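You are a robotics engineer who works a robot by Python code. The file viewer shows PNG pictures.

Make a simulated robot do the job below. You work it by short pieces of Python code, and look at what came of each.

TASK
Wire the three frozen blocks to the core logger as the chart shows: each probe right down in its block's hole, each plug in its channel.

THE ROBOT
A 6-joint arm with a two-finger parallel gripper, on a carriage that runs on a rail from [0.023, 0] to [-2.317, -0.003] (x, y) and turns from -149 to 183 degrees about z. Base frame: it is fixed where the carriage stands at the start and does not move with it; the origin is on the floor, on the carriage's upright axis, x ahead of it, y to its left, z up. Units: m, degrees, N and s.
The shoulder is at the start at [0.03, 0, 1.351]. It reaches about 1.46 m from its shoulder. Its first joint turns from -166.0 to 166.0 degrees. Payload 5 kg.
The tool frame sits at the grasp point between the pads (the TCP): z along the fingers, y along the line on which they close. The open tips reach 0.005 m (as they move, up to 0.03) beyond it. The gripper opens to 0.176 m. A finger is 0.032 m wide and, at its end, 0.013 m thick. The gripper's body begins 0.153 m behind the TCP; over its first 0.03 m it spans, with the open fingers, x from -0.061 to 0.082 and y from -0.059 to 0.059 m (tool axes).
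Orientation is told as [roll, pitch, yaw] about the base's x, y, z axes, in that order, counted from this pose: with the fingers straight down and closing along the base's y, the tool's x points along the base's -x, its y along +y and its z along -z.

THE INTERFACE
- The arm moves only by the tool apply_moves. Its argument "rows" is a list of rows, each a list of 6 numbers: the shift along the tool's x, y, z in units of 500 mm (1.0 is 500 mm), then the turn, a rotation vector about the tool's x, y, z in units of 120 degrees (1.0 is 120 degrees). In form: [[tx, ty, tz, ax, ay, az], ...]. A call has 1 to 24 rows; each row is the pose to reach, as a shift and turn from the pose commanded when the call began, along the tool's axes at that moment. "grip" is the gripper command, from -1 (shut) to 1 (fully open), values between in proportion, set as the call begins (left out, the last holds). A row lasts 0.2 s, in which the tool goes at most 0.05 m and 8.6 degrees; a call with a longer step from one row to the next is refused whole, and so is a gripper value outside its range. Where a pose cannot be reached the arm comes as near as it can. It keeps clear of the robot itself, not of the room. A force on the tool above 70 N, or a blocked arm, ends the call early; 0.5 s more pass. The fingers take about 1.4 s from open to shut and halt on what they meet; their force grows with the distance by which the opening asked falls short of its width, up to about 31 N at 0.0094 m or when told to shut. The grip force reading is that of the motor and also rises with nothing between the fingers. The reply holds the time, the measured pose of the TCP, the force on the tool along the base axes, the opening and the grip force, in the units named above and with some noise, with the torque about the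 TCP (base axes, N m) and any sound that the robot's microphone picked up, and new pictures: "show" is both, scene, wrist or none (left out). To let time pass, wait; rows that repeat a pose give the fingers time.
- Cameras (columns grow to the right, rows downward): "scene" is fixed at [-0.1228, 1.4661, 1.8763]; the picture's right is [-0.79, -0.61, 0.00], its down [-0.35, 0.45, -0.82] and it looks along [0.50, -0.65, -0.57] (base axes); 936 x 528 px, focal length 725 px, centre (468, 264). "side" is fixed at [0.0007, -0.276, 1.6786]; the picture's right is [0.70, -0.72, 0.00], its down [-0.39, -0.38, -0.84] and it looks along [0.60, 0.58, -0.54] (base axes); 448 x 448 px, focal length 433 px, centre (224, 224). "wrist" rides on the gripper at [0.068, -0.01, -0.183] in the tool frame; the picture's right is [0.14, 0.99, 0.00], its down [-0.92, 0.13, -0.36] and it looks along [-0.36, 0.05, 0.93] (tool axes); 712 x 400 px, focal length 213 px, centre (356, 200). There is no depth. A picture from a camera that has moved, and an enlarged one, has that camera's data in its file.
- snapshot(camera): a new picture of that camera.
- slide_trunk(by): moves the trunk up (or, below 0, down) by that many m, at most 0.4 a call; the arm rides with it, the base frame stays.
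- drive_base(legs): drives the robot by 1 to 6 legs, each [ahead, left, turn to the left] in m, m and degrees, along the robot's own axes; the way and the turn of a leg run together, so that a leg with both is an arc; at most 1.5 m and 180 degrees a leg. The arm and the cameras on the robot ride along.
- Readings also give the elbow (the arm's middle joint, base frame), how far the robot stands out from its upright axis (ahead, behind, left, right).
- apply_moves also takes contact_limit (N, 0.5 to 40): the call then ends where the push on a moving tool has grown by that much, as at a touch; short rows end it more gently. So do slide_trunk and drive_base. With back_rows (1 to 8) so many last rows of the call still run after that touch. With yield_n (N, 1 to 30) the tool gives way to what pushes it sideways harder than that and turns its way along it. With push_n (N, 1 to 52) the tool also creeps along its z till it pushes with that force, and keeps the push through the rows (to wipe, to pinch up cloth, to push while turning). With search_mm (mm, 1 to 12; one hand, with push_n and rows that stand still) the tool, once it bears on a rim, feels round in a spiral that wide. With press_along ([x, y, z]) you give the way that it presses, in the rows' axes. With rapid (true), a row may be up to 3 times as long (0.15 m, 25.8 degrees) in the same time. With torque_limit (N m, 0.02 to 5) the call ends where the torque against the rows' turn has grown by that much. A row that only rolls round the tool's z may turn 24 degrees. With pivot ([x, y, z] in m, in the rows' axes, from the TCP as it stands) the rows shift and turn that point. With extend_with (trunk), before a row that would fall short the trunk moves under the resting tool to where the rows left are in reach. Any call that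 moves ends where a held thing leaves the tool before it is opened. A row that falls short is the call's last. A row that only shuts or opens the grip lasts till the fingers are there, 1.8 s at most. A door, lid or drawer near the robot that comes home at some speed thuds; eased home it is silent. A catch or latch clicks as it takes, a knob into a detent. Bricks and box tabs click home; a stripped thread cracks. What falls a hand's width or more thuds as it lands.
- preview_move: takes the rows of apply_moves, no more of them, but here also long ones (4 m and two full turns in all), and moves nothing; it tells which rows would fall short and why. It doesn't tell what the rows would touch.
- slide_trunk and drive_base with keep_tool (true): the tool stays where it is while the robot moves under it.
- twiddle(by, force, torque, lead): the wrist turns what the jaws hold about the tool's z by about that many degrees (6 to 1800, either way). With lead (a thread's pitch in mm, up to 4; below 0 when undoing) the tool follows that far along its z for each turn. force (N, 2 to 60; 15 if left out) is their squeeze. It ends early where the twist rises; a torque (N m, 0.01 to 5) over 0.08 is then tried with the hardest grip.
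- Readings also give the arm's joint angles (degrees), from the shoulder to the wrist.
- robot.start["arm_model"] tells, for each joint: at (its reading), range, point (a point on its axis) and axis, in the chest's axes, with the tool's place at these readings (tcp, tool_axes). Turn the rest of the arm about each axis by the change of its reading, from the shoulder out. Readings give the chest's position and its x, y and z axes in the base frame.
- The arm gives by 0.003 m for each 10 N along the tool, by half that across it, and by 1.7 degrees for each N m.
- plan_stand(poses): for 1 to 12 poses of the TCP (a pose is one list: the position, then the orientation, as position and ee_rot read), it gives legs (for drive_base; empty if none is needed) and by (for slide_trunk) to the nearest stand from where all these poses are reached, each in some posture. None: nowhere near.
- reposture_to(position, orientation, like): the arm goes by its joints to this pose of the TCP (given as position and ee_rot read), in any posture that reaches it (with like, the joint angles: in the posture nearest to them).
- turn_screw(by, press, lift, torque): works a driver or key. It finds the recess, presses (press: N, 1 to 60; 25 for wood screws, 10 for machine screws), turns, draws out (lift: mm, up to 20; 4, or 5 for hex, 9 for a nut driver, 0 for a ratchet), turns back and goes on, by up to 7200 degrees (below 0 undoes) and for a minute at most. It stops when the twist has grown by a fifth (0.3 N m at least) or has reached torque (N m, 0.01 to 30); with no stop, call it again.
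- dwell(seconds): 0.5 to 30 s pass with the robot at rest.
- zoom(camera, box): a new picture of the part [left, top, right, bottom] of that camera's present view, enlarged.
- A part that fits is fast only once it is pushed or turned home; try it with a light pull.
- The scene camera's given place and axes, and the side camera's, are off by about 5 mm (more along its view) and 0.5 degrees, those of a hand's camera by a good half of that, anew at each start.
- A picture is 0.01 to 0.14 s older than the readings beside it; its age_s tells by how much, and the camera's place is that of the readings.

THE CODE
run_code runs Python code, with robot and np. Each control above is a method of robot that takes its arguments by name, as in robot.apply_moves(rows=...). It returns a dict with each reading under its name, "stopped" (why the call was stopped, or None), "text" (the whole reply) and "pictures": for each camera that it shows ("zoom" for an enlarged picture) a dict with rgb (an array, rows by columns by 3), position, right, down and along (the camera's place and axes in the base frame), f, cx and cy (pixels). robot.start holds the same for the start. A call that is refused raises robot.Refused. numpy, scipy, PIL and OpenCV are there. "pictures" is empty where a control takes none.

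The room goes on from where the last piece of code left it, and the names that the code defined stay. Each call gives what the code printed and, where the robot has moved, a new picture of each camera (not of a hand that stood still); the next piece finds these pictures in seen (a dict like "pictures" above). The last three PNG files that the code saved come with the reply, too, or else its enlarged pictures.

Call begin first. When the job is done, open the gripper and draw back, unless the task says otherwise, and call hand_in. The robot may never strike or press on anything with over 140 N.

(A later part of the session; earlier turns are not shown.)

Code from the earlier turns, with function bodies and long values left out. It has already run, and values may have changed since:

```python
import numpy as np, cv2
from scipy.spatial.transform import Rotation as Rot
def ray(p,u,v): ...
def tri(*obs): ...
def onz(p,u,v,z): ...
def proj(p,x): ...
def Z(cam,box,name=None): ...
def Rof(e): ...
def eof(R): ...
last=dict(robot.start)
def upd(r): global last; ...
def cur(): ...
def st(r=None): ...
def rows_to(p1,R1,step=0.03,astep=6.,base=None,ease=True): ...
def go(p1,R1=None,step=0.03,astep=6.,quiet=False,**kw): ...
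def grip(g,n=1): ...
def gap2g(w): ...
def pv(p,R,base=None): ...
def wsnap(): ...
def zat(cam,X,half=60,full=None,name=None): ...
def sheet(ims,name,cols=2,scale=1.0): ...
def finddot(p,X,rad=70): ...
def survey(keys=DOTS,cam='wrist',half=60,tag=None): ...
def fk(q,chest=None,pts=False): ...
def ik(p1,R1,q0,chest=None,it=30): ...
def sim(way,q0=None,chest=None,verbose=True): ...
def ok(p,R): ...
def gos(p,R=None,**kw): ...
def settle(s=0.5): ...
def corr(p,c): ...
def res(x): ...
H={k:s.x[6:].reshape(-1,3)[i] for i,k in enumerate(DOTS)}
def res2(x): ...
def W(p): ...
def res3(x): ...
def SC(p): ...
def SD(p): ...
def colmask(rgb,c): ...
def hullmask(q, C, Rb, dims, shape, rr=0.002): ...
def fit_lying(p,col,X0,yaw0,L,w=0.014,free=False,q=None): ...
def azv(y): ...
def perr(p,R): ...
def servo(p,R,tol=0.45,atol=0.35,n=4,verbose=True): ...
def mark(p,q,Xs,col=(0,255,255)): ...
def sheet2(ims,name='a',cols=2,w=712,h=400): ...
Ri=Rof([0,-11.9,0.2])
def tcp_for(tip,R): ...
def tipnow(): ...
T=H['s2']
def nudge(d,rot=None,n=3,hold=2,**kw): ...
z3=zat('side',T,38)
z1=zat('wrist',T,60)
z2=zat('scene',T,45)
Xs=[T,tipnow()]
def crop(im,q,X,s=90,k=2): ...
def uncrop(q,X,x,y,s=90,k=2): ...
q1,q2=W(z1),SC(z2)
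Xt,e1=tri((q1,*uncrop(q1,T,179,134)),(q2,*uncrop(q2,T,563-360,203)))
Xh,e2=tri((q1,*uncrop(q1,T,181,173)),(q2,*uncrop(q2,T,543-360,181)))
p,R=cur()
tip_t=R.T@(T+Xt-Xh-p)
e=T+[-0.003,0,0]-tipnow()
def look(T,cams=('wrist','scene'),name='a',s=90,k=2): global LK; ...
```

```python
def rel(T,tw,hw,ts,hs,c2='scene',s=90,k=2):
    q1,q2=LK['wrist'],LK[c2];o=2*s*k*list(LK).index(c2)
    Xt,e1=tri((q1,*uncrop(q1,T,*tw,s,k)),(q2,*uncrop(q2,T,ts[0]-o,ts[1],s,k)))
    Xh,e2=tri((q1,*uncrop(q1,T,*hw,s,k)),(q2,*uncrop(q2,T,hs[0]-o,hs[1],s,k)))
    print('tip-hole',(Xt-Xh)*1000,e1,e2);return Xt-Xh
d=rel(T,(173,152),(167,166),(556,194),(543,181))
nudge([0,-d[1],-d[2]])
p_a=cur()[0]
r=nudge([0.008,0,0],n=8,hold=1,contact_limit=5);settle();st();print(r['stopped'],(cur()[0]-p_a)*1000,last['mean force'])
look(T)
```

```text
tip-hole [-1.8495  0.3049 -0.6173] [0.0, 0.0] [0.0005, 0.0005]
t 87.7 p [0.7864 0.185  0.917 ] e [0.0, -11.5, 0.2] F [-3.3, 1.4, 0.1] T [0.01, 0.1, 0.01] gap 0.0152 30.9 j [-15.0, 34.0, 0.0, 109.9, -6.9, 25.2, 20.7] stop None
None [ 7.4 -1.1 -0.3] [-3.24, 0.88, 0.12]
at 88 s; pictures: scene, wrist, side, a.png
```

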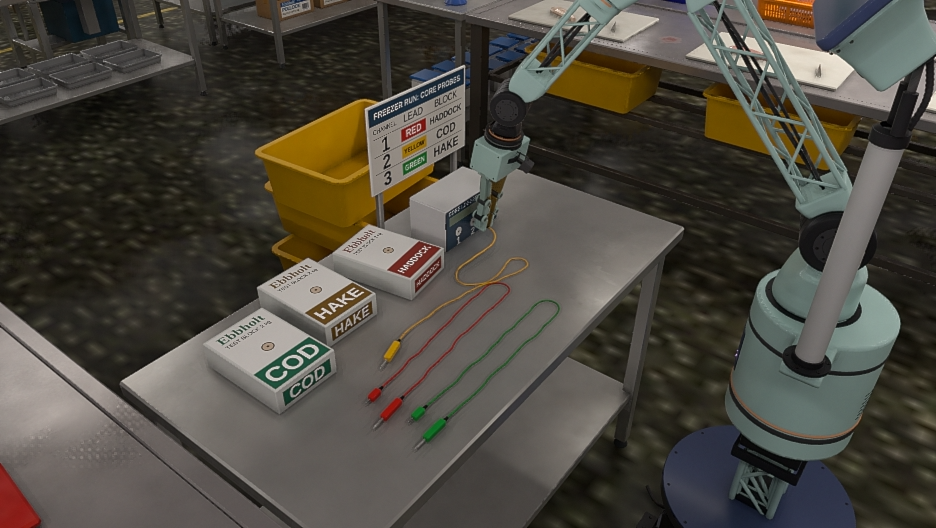

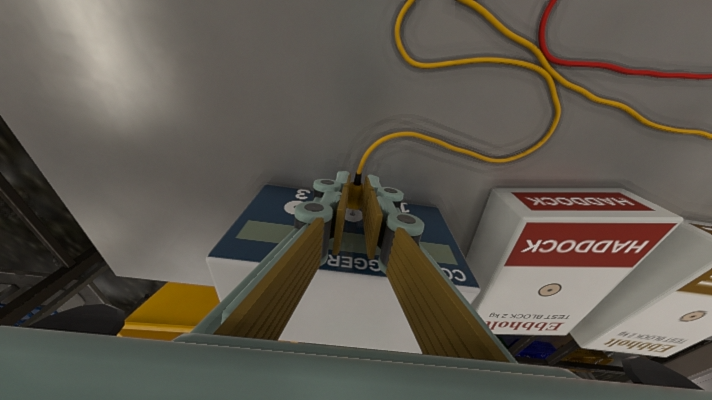

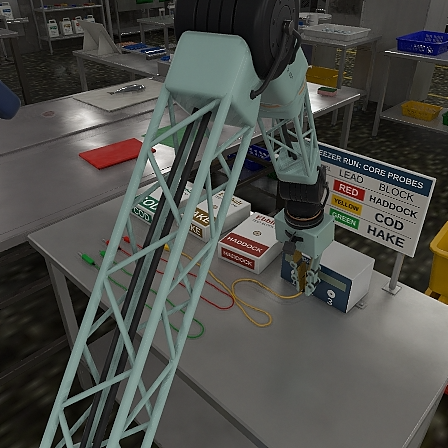

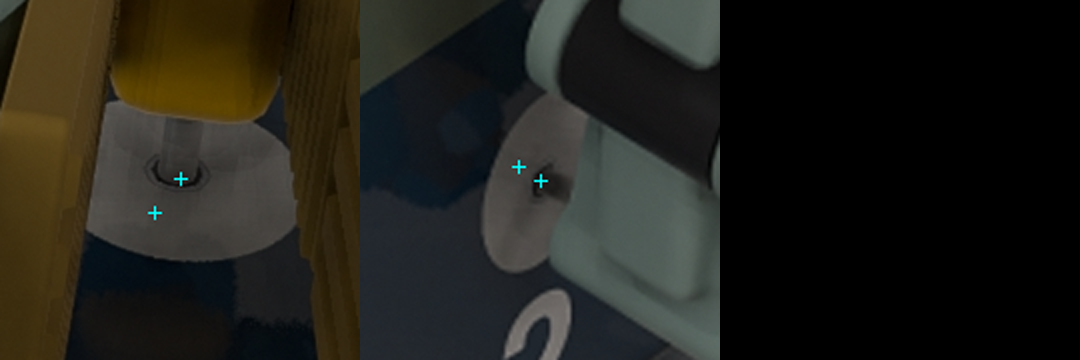

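```python
def pushsteps(d,step=0.002,nmax=8,fmax=14,p_ref=None):
    d=np.array(d,float);p0=cur()[0] if p_ref is None else p_ref
    for i in range(nmax):
        r=nudge(d*step,n=2,hold=3)
        f=np.array(r.get('mean force',r['contact_force']))
        snd=[l for l in r['text'].split('\n') if 'sound' in l or 'click' in l or 'heard' in l]
        print(i,round((cur()[0]-p0)@d*1000,1),f,r['wrist_torque'],r['finger_gap'],snd,r['stopped'])
        if -f@d>fmax or r['stopped']:break
pushsteps([1,0,0],nmax=7,p_ref=p_a)
look(T,('wrist','scene','side'))
```

```text
0 9.5 [-2.46  1.12  0.11] [0.03, 0.05, 0.06] 0.0152 [] None
1 10.4 [-3.76  1.27 -1.65] [0.08, 0.16, 0.02] 0.0149 [] None
2 11.9 [-7.44  0.54 -1.3 ] [0.0, 0.22, 0.02] 0.0149 [] None
3 12.7 [-11.14   0.76   0.95] [0.05, 0.23, 0.0] 0.0149 [] None
4 15.6 [-8.72  0.37 -2.17] [0.04, 0.31, 0.03] 0.0149 [] None
5 16.2 [-9.06  0.47 -2.6 ] [0.03, 0.31, -0.02] 0.0149 ['heard: snap'] None
6 16.2 [-15.12   0.88  -1.66] [0.01, 0.33, -0.03] 0.0149 [] None
at 96 s; pictures: scene, wrist, side, a.png
```

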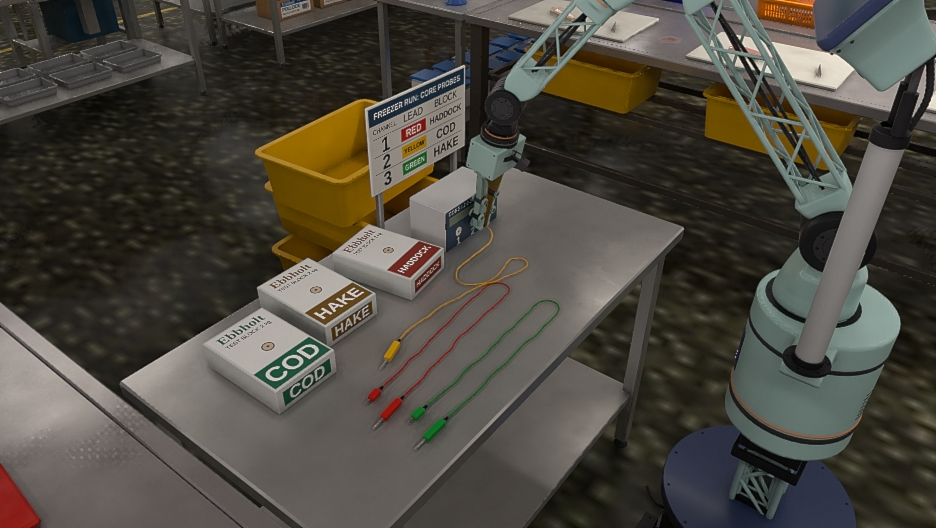

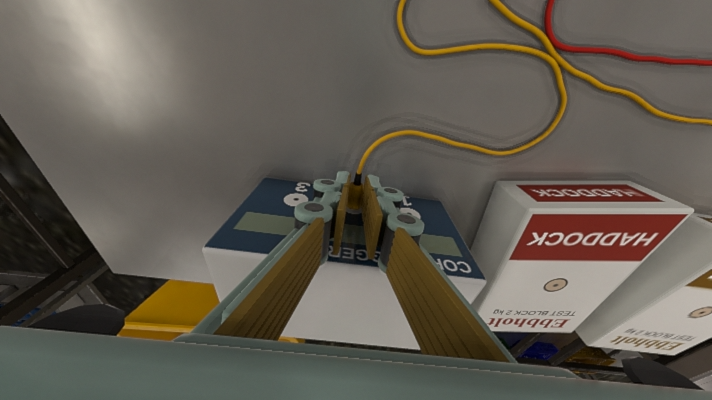

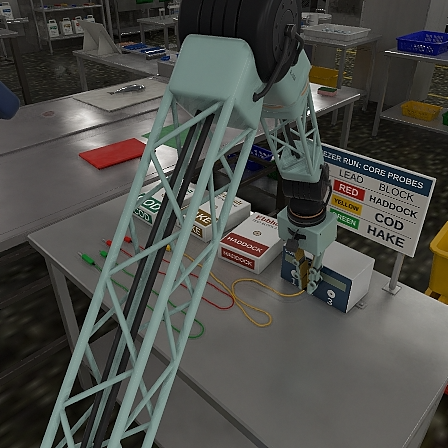

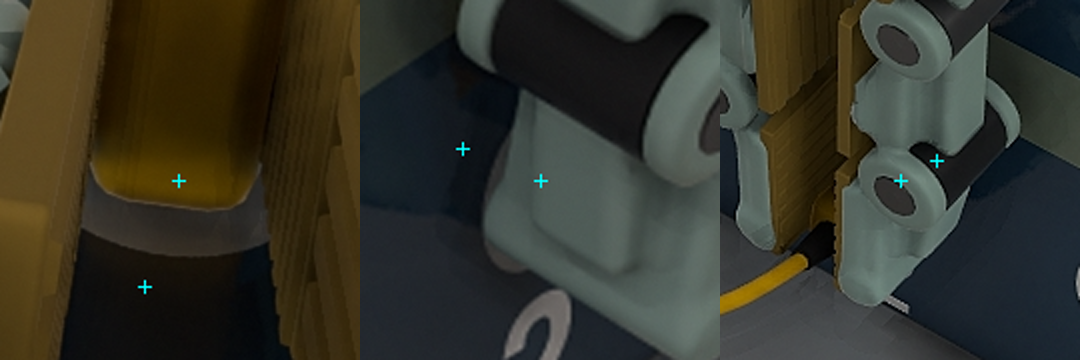

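```python
def relax(d,target=0.,tol=1.0,k=3000.,n=6):
    # move along d until the push along d is about target (negative = pull)
    d=np.array(d,float)
    for i in range(n):
        f=np.array(settle()['mean force']);e=target-(-f@d)
        if abs(e)<tol:break
        nudge(d*np.clip(e/k*0.8,-0.003,0.003),n=2,hold=1)
    print('relax',i,f,cur()[0]);return f
relax([1,0,0],-3.0);relax([1,0,0],0.5)
grip(gap2g(0.03));settle();st()
gos(cur()[0]+[-0.012,0,0.05],step=0.008)
gos(cur()[0]+[-0.01,0,0.05],step=0.015)
z1=zat('wrist',T,60);z2=zat('scene',T,45);z3=zat('side',T,38);sheet2([z1,z2,z3])
```

```text
relax 3 [ 3.93  0.01 -3.03] [0.7948 0.1853 0.9161]
relax 1 [ 0.44 -0.02 -2.68] [0.7956 0.1867 0.9164]
t 102.8 p [0.7967 0.1859 0.9174] e [0.0, -11.8, 0.2] F [-0.2, 0.4, -0.5] T [0.01, -0.03, -0.01] gap 0.0297 0.2 j [-14.8, 34.4, 0.0, 108.8, -6.7, 25.5, 20.3] stop None
t 104.5 p [0.7845 0.1862 0.9677] e [0.0, -11.9, 0.2] F [-0.2, -1.0, -0.5] T [0.02, 0.06, -0.01] gap 0.0297 0.0 j [-15.1, 30.5, 0.0, 108.7, -6.0, 29.4, 19.7] stop None
t 105.7 p [0.7738 0.1865 1.0179] e [0.0, -12.0, 0.2] F [-0.4, 0.7, 0.8] T [0.0, 0.01, 0.02] gap 0.0297 0.0 j [-15.3, 26.8, 0.0, 107.8, -5.3, 33.9, 19.1] stop None
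at 106 s; pictures: scene, wrist, side, a.png
```

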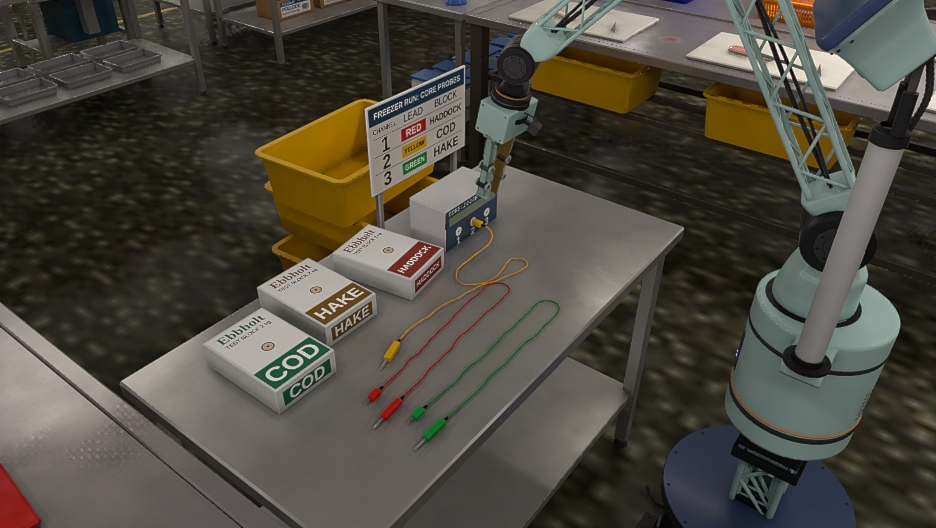

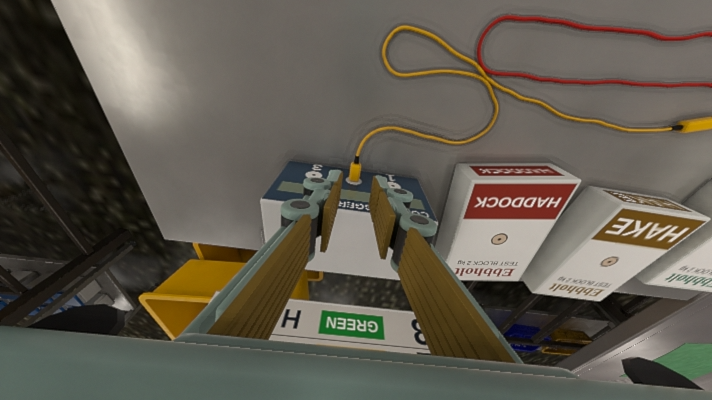

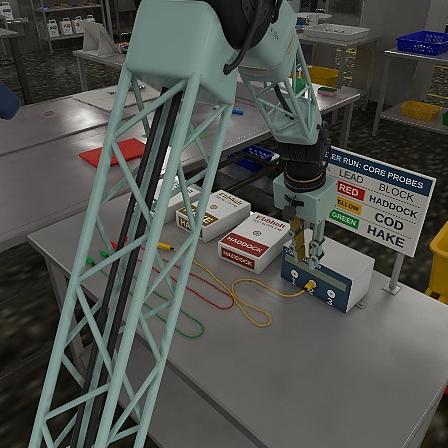

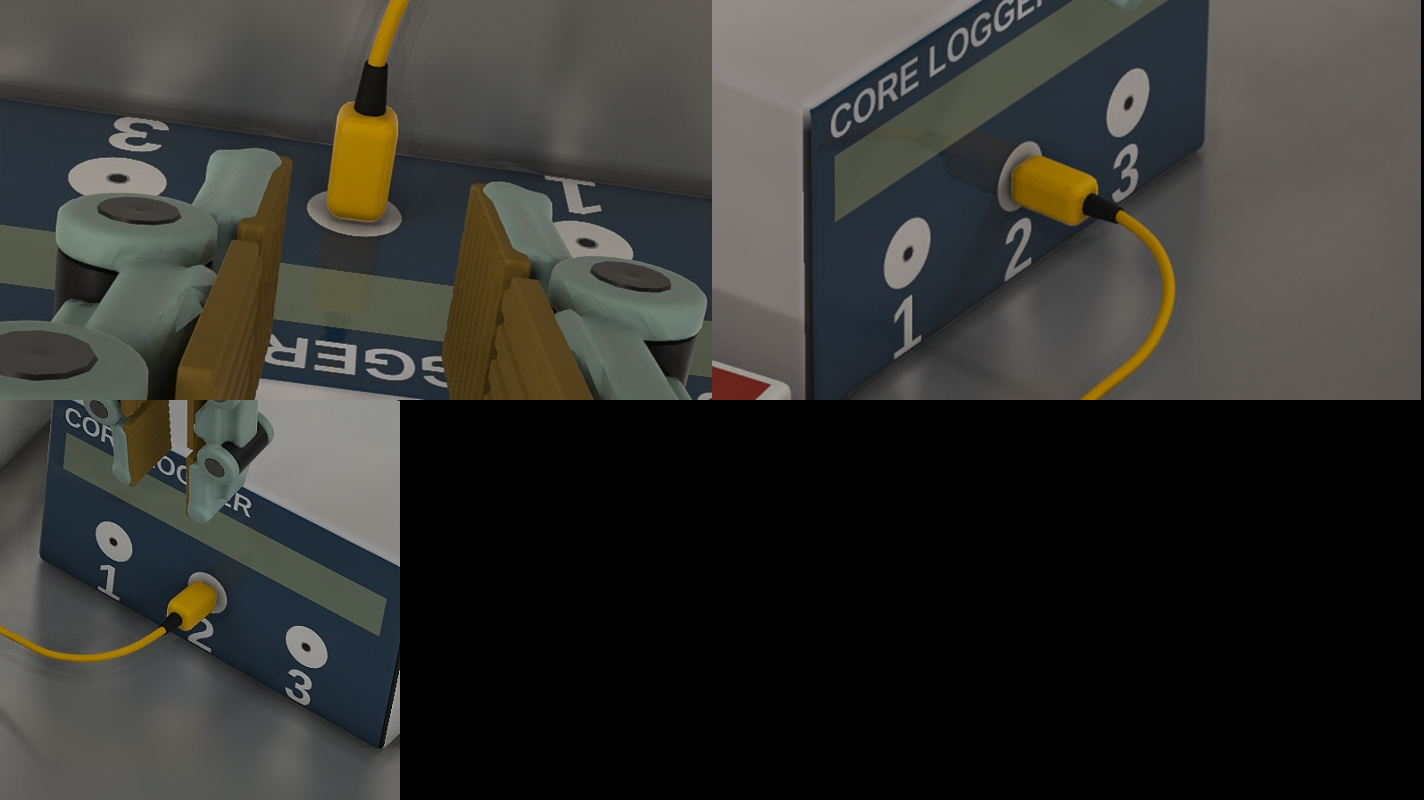

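```python
C=np.array([0.6764,0.6548,0.857]);yw=108
Rp=Rof([0,45,yw-180])
sim([([0.70,0.45,1.05],[0,0,-35]),(C+[0,0,0.09],Rp),(C+[0,0,0.025],Rp),(C+[0,0,0.14],Rp),([0.74,0.72,1.03],[0,0,-40]),([0.80,0.83,1.02],[0,-45,0]),([0.83,0.836,0.95],[0,-45,0])])
gos([0.70,0.45,1.05],[0,0,-35],grip=gap2g(0.04))
gos(C+[0,0,0.075]-0.01*azv(yw),Rp);settle()
zp=zat('wrist',C,60);c=fit_lying(zp,'y',C,yw,0.055,w=0.015,free=True)
sheet2([c[2]])
```

```text
[0.7  0.45 1.05] [  0.   0. -35.] q [-34.  33.  91.  -0.  57.  69.] minwrist 36 margin 40 err 0.0
[0.676 0.655 0.947] [  0.  45. -72.] q [-31.  45.  93.  63.  50.  56.] minwrist 50 margin 54 err 0.0
[0.676 0.655 0.882] [  0.  45. -72.] q [-31.  50.  94.  67.  48.  50.] minwrist 48 margin 53 err 0.0
[0.676 0.655 0.997] [  0.  45. -72.] q [-31.  43.  92.  60.  52.  61.] minwrist 49 margin 53 err 0.0
[0.74 0.72 1.03] [  0.   0. -40.] q [-45.  53.  52.  -0.  75.  85.] minwrist 52 margin 40 err 0.0
[0.8  0.83 1.02] [  0. -45.   0.] q [-57.  54.  64. -53.  48.  89.] minwrist 48 margin 41 err 0.0
[0.83  0.836 0.95 ] [  0. -45.   0.] q [-56.  59.  61. -55.  46.  91.] minwrist 46 margin 59 err 0.0
t 108.2 p [0.7002 0.449  1.0496] e [-0.2, 0.0, -34.8] F [-0.5, 0.2, 0.3] T [-0.03, 0.06, 0.03] gap 0.0399 0.0 j [-33.9, 32.8, 0.0, 90.5, -0.1, 56.8, 68.8] stop None
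t 110.7 p [0.6807 0.6464 0.9336] e [-0.2, 45.2, -72.5] F [0.3, -0.5, 1.0] T [0.01, 0.01, -0.02] gap 0.0399 0.1 j [-30.2, 46.2, 0.0, 93.9, 64.1, 50.4, 54.7] stop None
fit y [0.6752 0.6576] yaw 108.0 [0.0522 0.0142] rms 0.71
at 111 s; pictures: scene, wrist, side, a.png
```

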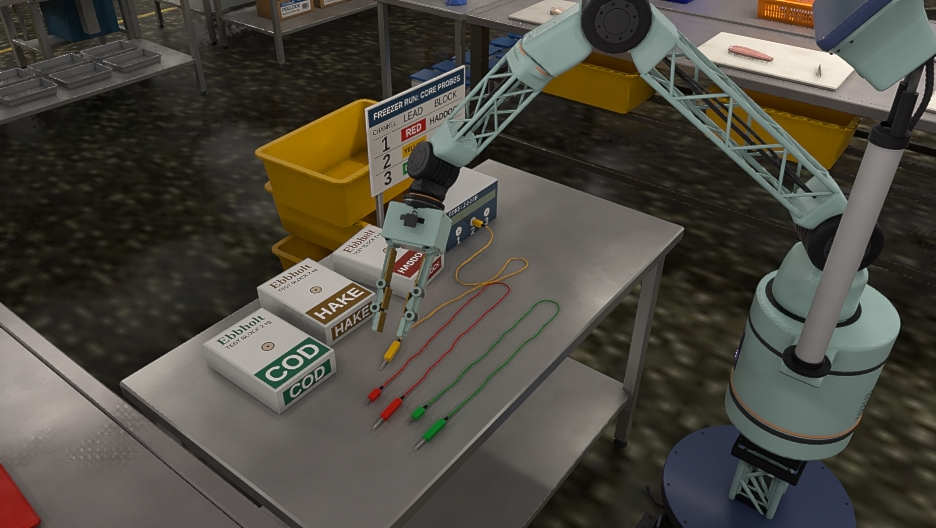

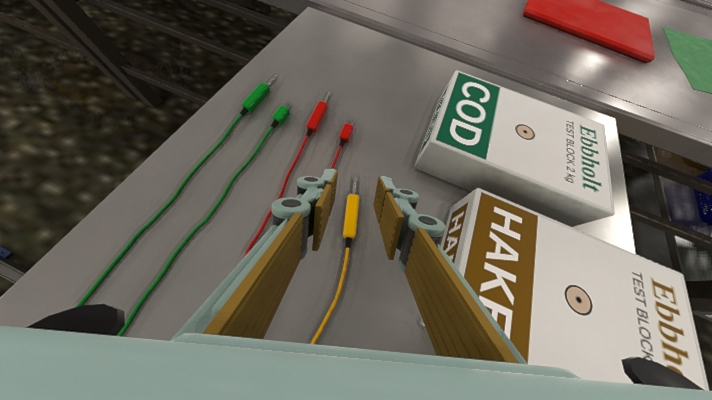

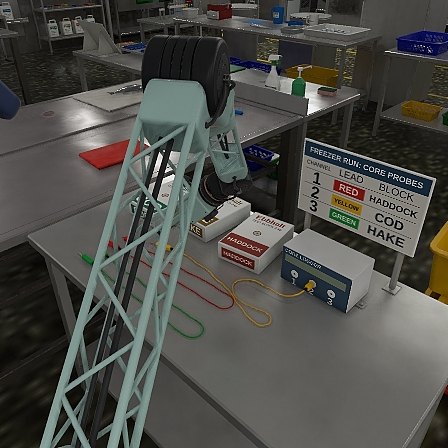

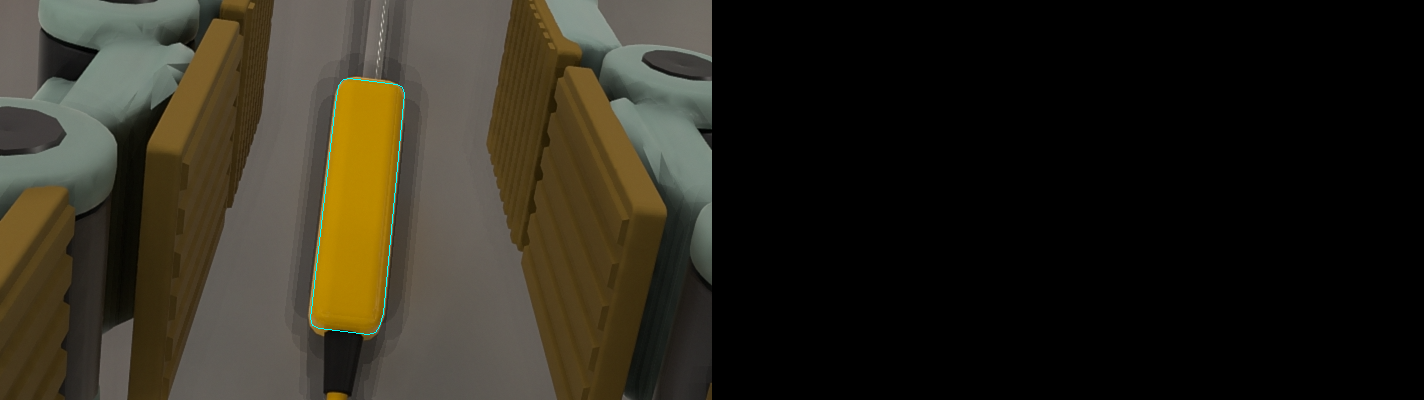

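```python
C=np.array([0.6755,0.6565,0.857])
pg=C-0.012*azv(yw);pg[2]=0.8815
gos(pg+[0,0,0.015],Rp,step=0.008,grip=gap2g(0.027));settle()
e=perr(pg+[0,0,0.015],Rp);print(e)
r=nudge([e[0][0]/2000,e[0][1]/2000,-0.021],n=14,hold=0,contact_limit=3);print(r['stopped']);settle();st()
nudge([0,0,0.0006],n=1,hold=1)
z1=zat('wrist',C,60);z2=zat('scene',C,45)
grip(-1);settle();st();print(last['mean force'])
pG,RG_=cur()
z3=zat('wrist',C,60);z4=zat('scene',C,45)
sheet2([z1,z2,z3,z4])
```

```text
t 112.6 p [0.6794 0.6438 0.8955] e [0.0, 44.9, -71.7] F [-0.1, -0.9, 0.3] T [0.03, -0.02, -0.02] gap 0.0267 0.1 j [-30.2, 48.5, 0.0, 94.3, 65.7, 49.3, 51.3] stop None
(array([-0.1918,  1.2873,  0.6   ]), array([ 0.1171, -0.0361, -0.3706]))
stopped in row 11: the force on the tool changed by as much as was asked; the commanded pose now lies on the row's line, as far along as the tool got
t 116.4 p [0.6788 0.6457 0.881 ] e [-0.1, 44.9, -71.7] F [-0.2, -0.4, 0.0] T [0.01, 0.01, 0.02] gap 0.0267 0.0 j [-30.3, 49.4, 0.0, 94.5, 66.5, 48.7, 50.1] stop None
t 118.5 p [0.6788 0.6457 0.8814] e [-0.1, 44.9, -71.7] F [0.7, 0.5, -0.8] T [0.01, 0.01, 0.02] gap 0.0151 30.3 j [-30.3, 49.4, 0.0, 94.5, 66.5, 48.8, 50.1] stop None
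[-0.12, 0.26, -0.07]
at 119 s; pictures: scene, wrist, side, a.png
```

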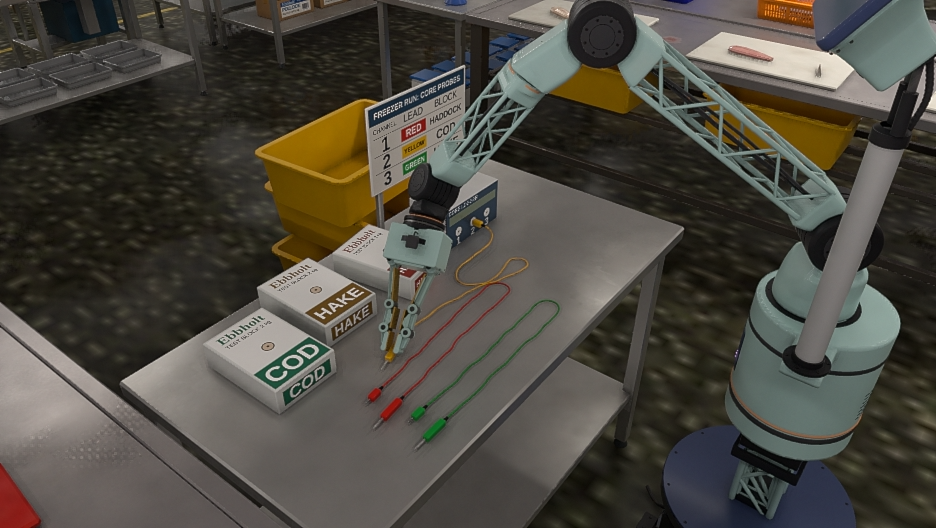

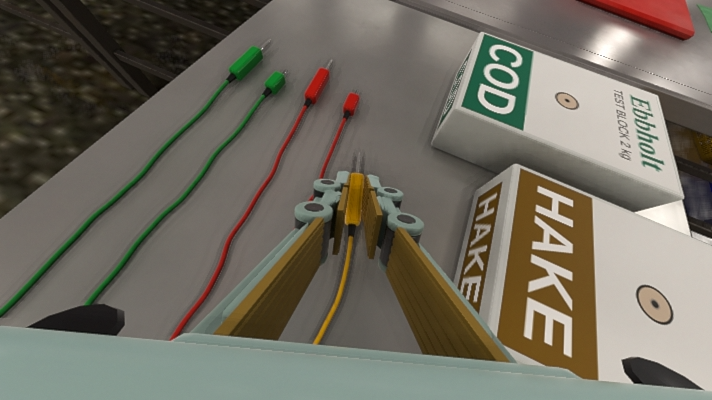

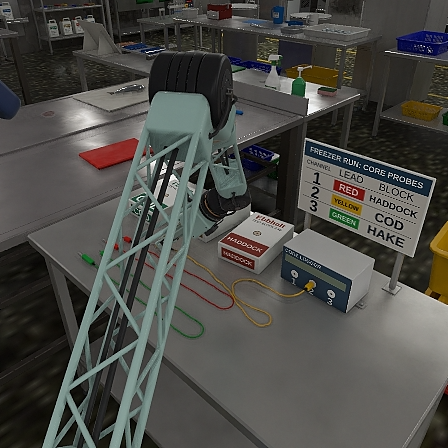

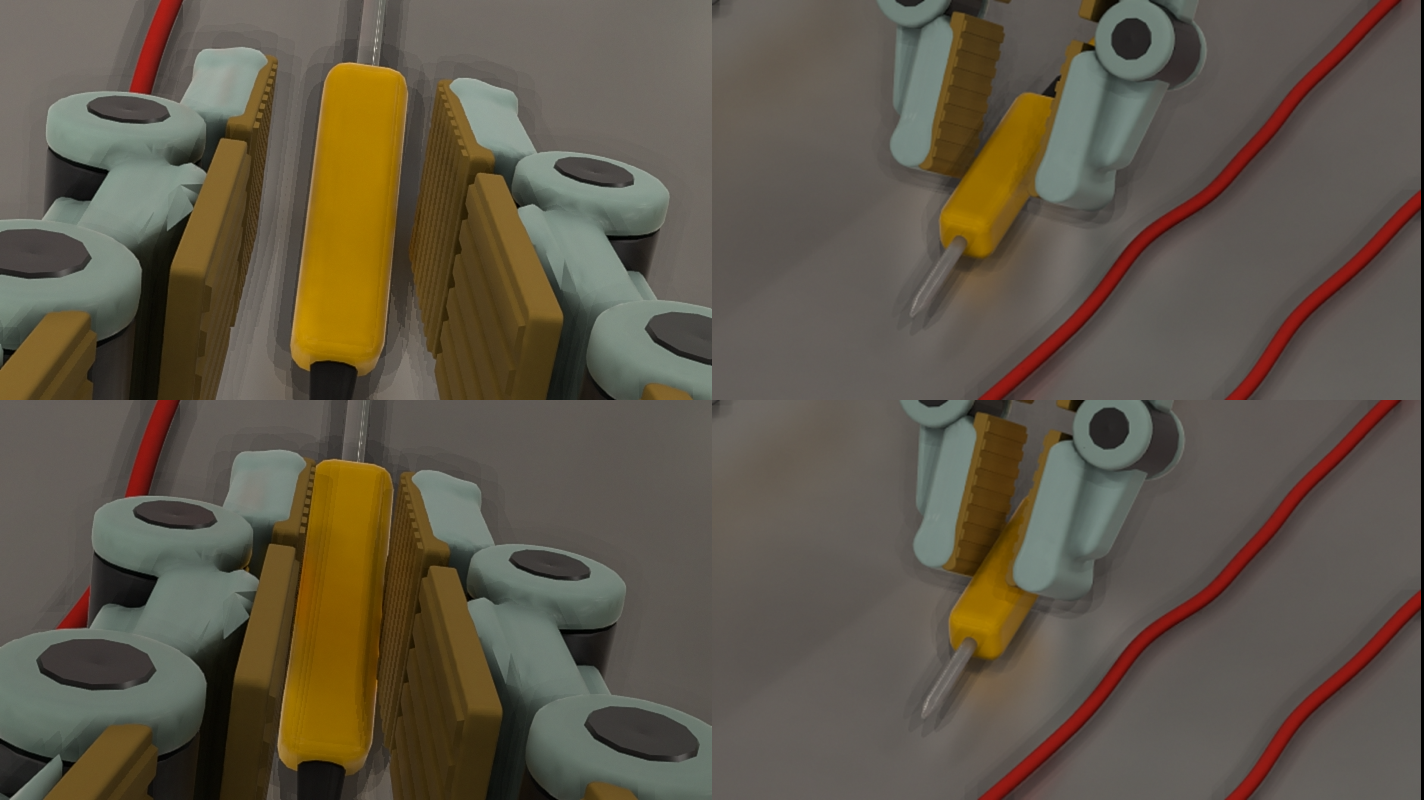

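```python
ax_t=RG_.T@azv(yw);ax_t[1]=0;ax_t/=np.linalg.norm(ax_t)
tip_t=RG_.T@(C+0.057*azv(yw)-pG);tip_t[1]=-0.0003;print(tip_t,ax_t)
gos(pG+[0,0,0.03],Rp,step=0.008)
gos(pG+[0.01,0,0.13],Rp,step=0.015)
gos([0.73,0.69,1.04],[0,0,-45],step=0.012,astep=3)
gos([0.77,0.75,1.03],[0,-45,0],step=0.012,astep=3);settle();st()
z1=zat('wrist',tipnow()+[0,0,0.03],100);z2=Z('scene',[230,200,560,380])
sheet2([z1,z2])
```

```text
[ 0.0311 -0.0003  0.0655] [0.7083 0.     0.7059]
t 119.8 p [0.6789 0.6452 0.9113] e [0.1, 44.7, -72.2] F [0.1, -0.1, -1.1] T [0.01, 0.02, -0.02] gap 0.0151 30.1 j [-30.4, 47.2, 0.0, 94.6, 65.2, 49.1, 52.7] stop None
t 121.6 p [0.6867 0.6436 1.0135] e [0.0, 45.1, -71.8] F [-0.2, 0.7, -0.4] T [-0.02, -0.01, 0.01] gap 0.0151 30.6 j [-29.9, 42.0, 0.0, 90.9, 58.9, 54.0, 62.3] stop None
t 125.6 p [0.7322 0.6908 1.0387] e [0.3, 0.1, -45.2] F [0.6, 0.6, -0.6] T [-0.01, 0.03, -0.01] gap 0.0148 30.8 j [-44.5, 49.2, 0.0, 58.5, 0.1, 71.9, 89.6] stop None
t 130.3 p [0.7686 0.7514 1.0299] e [-0.1, -45.2, 0.1] F [-0.2, 0.3, -0.7] T [0.02, -0.06, 0.01] gap 0.0153 30.6 j [-56.1, 45.6, 0.0, 80.3, -59.9, 42.7, 98.0] stop None
t 130.8 p [0.7686 0.7515 1.0302] e [0.0, -45.2, 0.1] F [-0.5, -0.2, -0.7] T [0.06, 0.01, -0.01] gap 0.0153 31.0 j [-56.1, 45.6, 0.0, 80.4, -60.0, 42.7, 98.1] stop None
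at 131 s; pictures: scene, wrist, side, a.png
```

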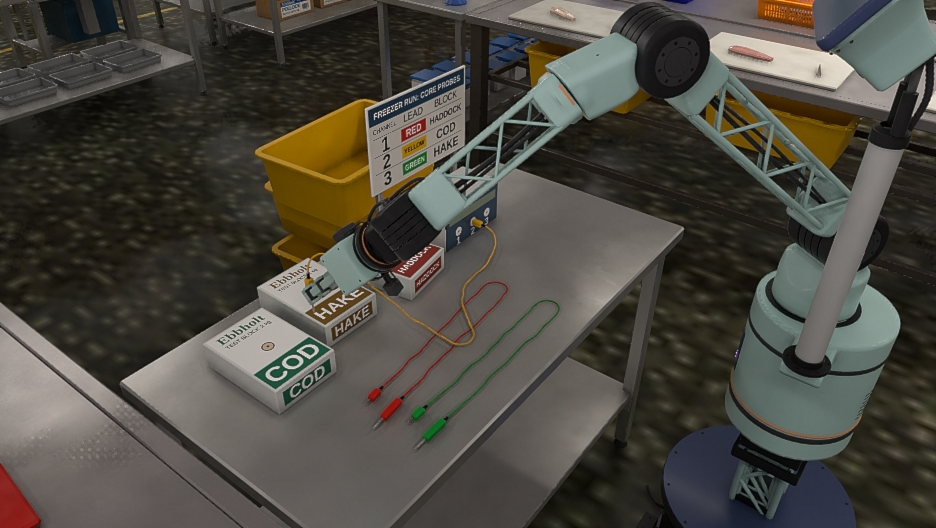

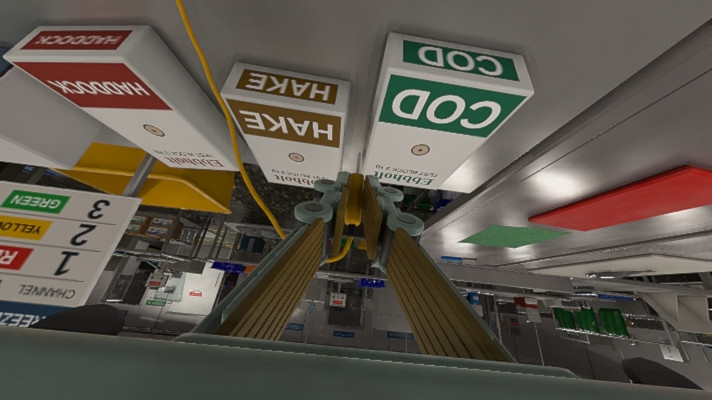

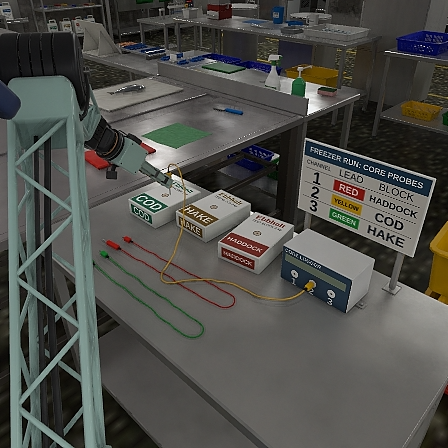

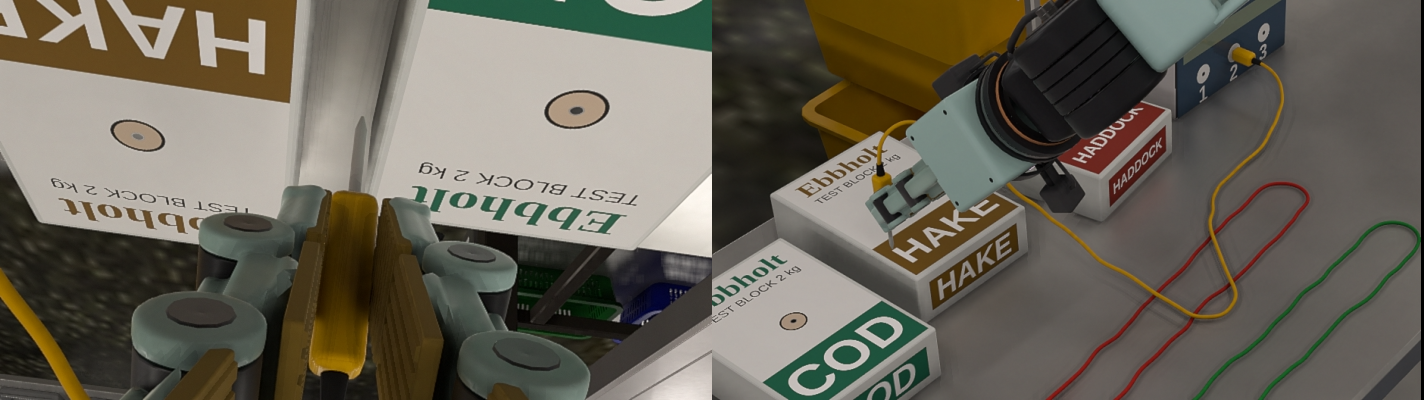

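```python
T=H['cod'];Ri=Rof([0,-45,0]);print(Ri@ax_t)
gos(tcp_for(T+[0,0,0.04],Ri),Ri,step=0.01)
gos(tcp_for(T+[0,0,0.008],Ri),Ri,step=0.006);settle();print((tipnow()-T)*1000)
look(T+[0,0,0.012],('wrist','scene','side'),s=150,k=1)
look(T,('wrist','scene','side'),name='b')
```

```text
[-0.0018  0.     -1.    ]
t 133.2 p [0.8119 0.8358 1.0195] e [-0.2, -44.8, 0.1] F [1.0, 0.7, -0.2] T [0.01, -0.03, 0.0] gap 0.0153 30.8 j [-56.8, 54.8, 0.0, 61.2, -51.5, 48.9, 86.8] stop None
t 135.0 p [0.8116 0.8372 0.9868] e [-0.2, -44.9, 0.2] F [-0.5, -0.6, -0.5] T [-0.01, -0.08, -0.02] gap 0.0148 31.0 j [-56.9, 56.1, 0.0, 62.3, -53.4, 47.4, 89.5] stop None
[-0.2075  0.4793  7.6973]
at 135 s; pictures: scene, wrist, side, a.png, b.png
```

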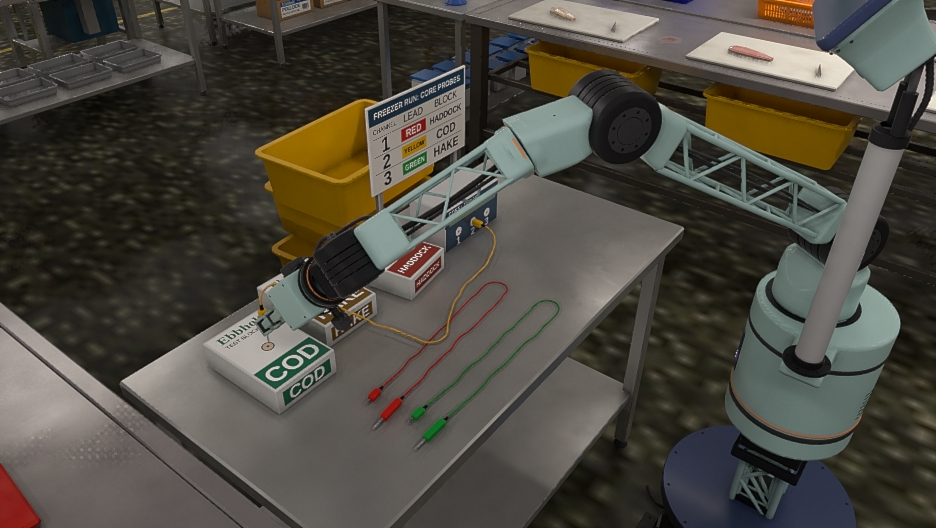

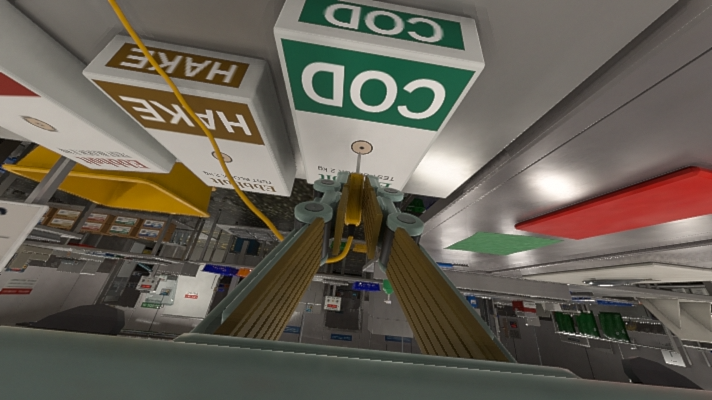

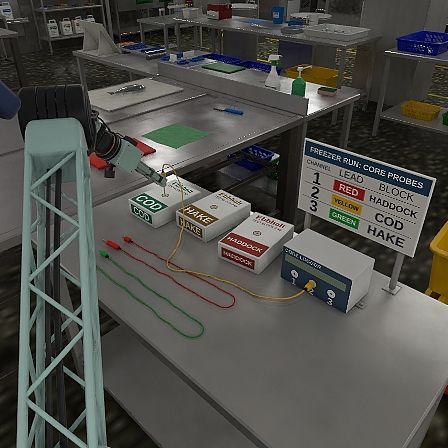

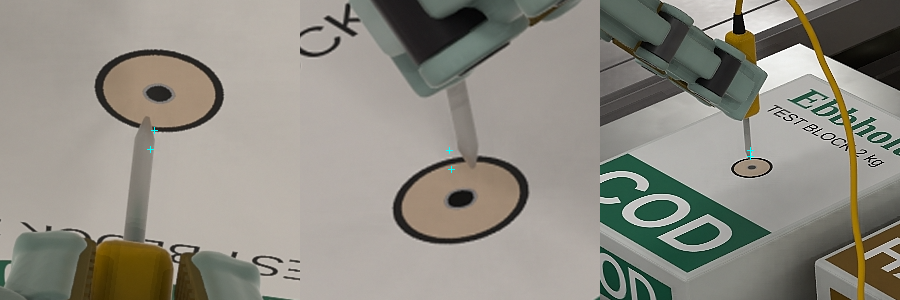

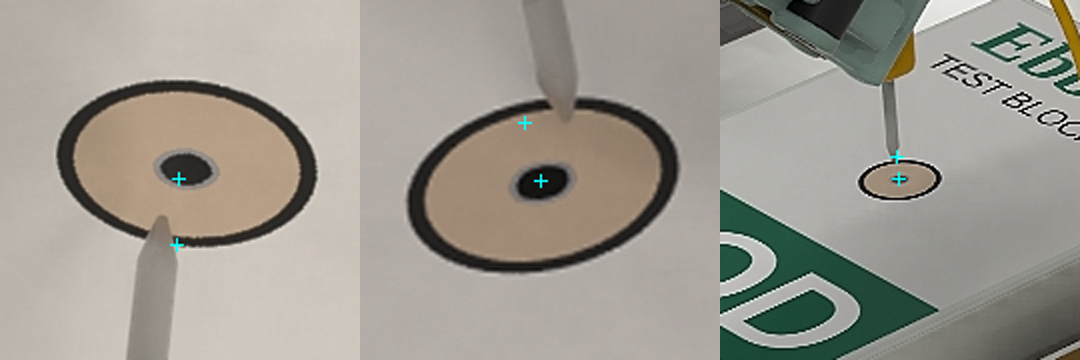

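```python
d=rel(T,(162,215),(186,169),(568,121),(543,182))
d2=rel(T,(162,215),(186,169),(894,157),(900,179),c2='side')
def needle_dir(T,segs,s=90,k=2):
    N=[]
    for c,(a,b) in segs.items():
        q=LK[c];o=2*s*k*list(LK).index(c)
        d1=ray(q,*uncrop(q,T,a[0]-o,a[1],s,k))[1];d2=ray(q,*uncrop(q,T,b[0]-o,b[1],s,k))[1]
        n=np.cross(d1,d2);N.append(n/np.linalg.norm(n))
    v=np.linalg.svd(np.array(N))[2][-1];v*=-np.sign(v[2]);print('dir',v,np.degrees(np.array(N)@[0,0,1]));return v
needle_dir(T,dict(wrist=((147,358),(162,215)),scene=((543,2),(568,121)),side=((890,83),(894,157))))
nudge([-(d[0]+d2[0])/2,-(d[1]+d2[1])/2,-0.003]);settle()
look(T,('wrist','scene','side'))
```

```text
tip-hole [-3.0813 -1.9691  7.9728] [0.0005, 0.0005] [0.0004, 0.0004]
tip-hole [-3.2921 -1.9122  9.0184] [0.0012, 0.0012] [0.0005, 0.0005]
dir [-0.0317  0.0035 -0.9995] [-0.2382 -0.3996  1.8695]
at 137 s; pictures: scene, wrist, side, a.png
```

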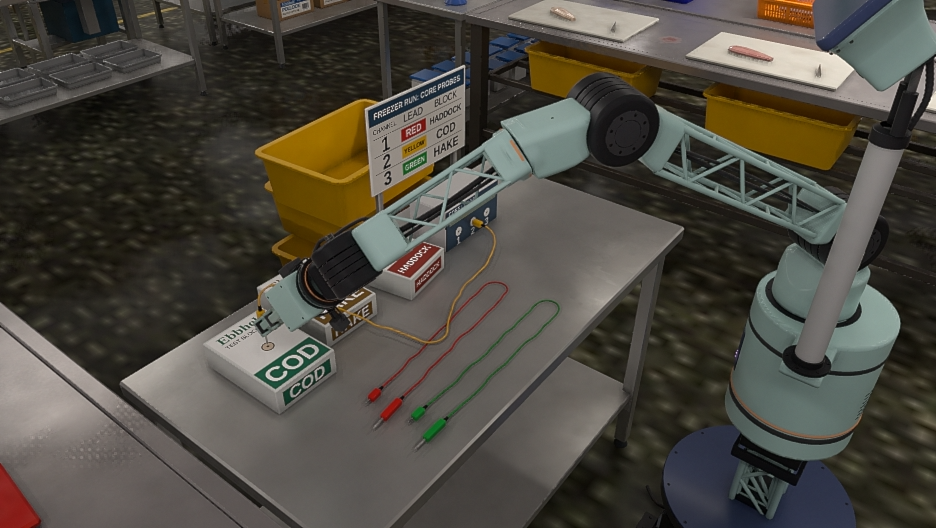

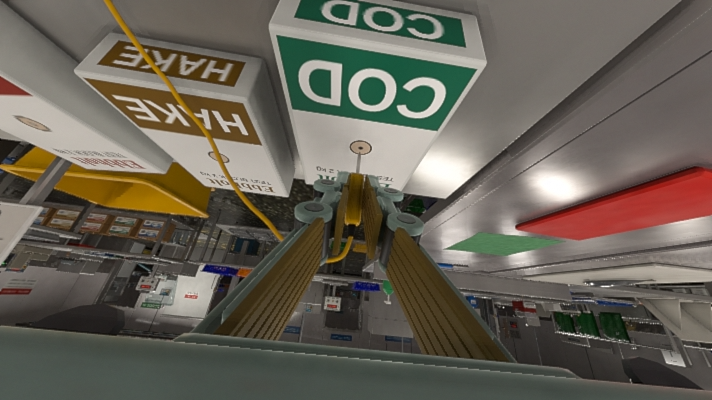

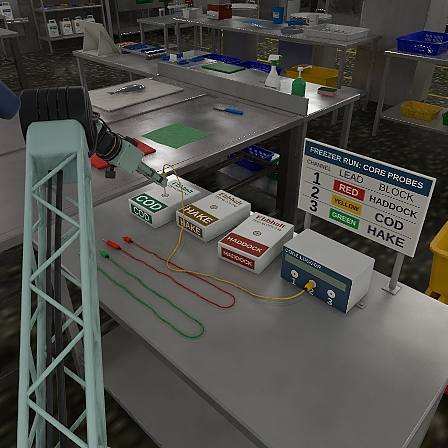

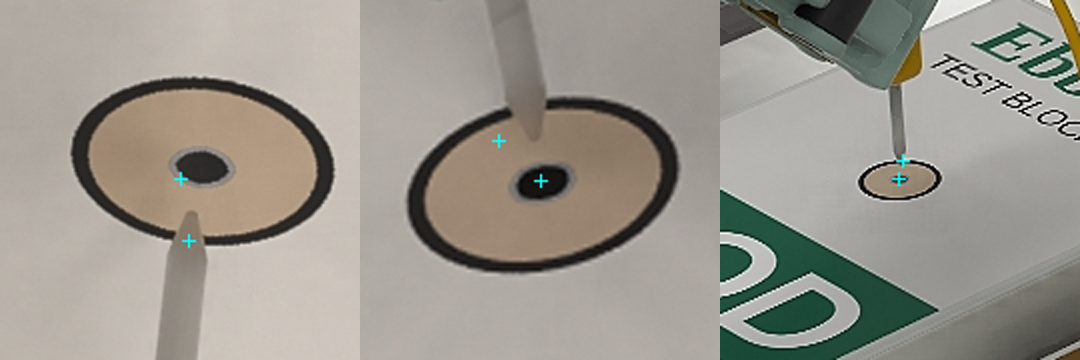

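```python
d=rel(T,(192,211),(202,168),(535,140),(543,182))
def about_tip(d,rot):
    p,R=cur();arm=R@tip_t;Q=Rot.from_rotvec(rot,degrees=True).as_matrix()
    return nudge(np.array(d)+arm-Q@arm,rot)
about_tip([-d[0],-d[1],-0.002],[0,-1.4,0]);settle();st()
look(T,('wrist','scene','side'))
```

```text
tip-hole [ 0.7226 -0.4898  4.5114] [0.0008, 0.0008] [0.0008, 0.0008]
t 138.7 p [0.8124 0.8389 0.9818] e [0.2, -46.1, 0.1] F [-0.3, 0.8, -1.2] T [0.01, -0.01, 0.0] gap 0.0148 31.0 j [-57.1, 56.4, 0.0, 63.0, -55.8, 46.9, 92.0] stop None
at 139 s; pictures: scene, wrist, side, a.png
```

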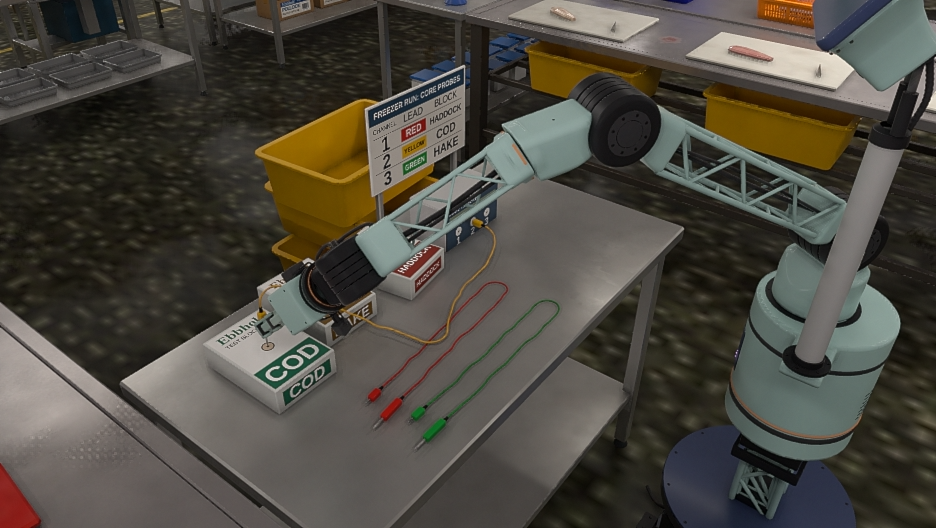

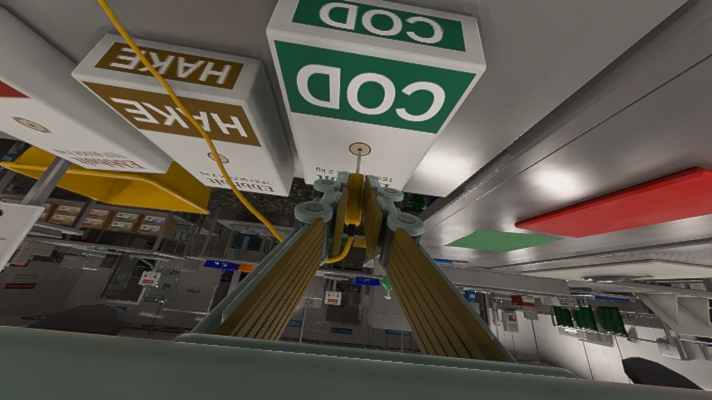

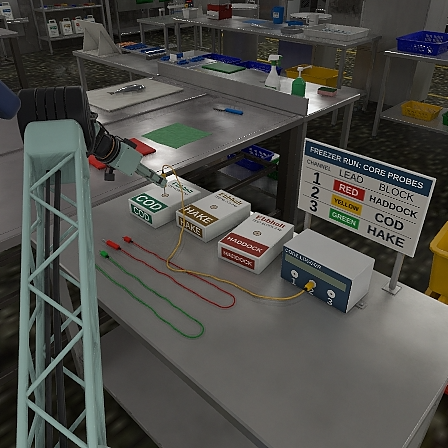

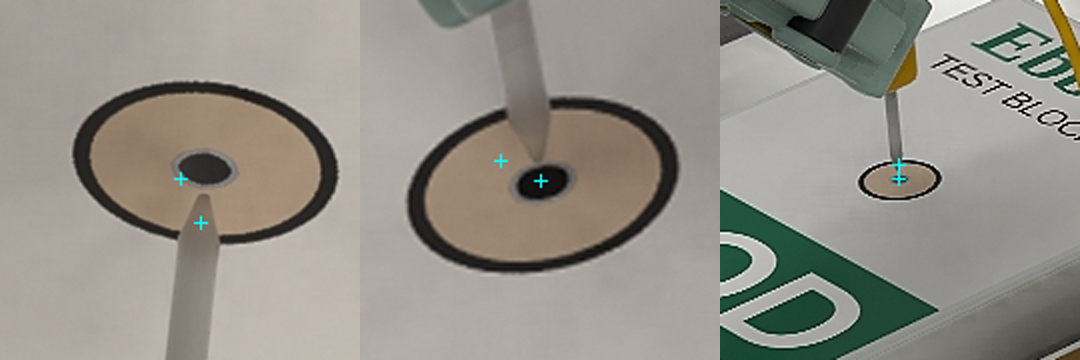

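```python
d=rel(T,(204,194),(205,169),(538,161),(543,182))
needle_dir(T,dict(wrist=((189,358),(204,194)),scene=((514,30),(538,161)),side=((892,95),(896,165))))
p_a=cur()[0]
r=nudge([-d[0]*0.7,-d[1]*0.7,-0.010],n=10,hold=1,contact_limit=5);settle();print(r['stopped'],(cur()[0]-p_a)*1000,last['mean force'])
if not r['stopped']: pushsteps([0,0,-1],step=0.003,nmax=5,fmax=8,p_ref=p_a)
look(T,('wrist','scene','side'))
```

```text
tip-hole [-0.0809  0.1472  2.7993] [0.0008, 0.0008] [0.0008, 0.0008]
dir [-0.0157  0.0065 -0.9999] [-0.8441  0.774   1.7064]
None [  1.2   0.2 -10.3] [0.41, -0.43, -0.1]
0 14.2 [-0.04  0.01 -0.09] [-0.02, 0.04, -0.02] 0.0148 [] None
1 15.7 [-0.2  -0.13  2.44] [0.01, -0.14, 0.02] 0.0148 [] None
2 20.3 [0.05 0.03 1.88] [-0.02, -0.11, 0.03] 0.0148 [] None
3 21.1 [0.68 0.56 2.86] [0.04, -0.05, 0.02] 0.0148 [] None
4 23.7 [0.81 0.3  7.17] [0.08, -0.23, 0.0] 0.0148 [] None
at 147 s; pictures: scene, wrist, side, a.png
```

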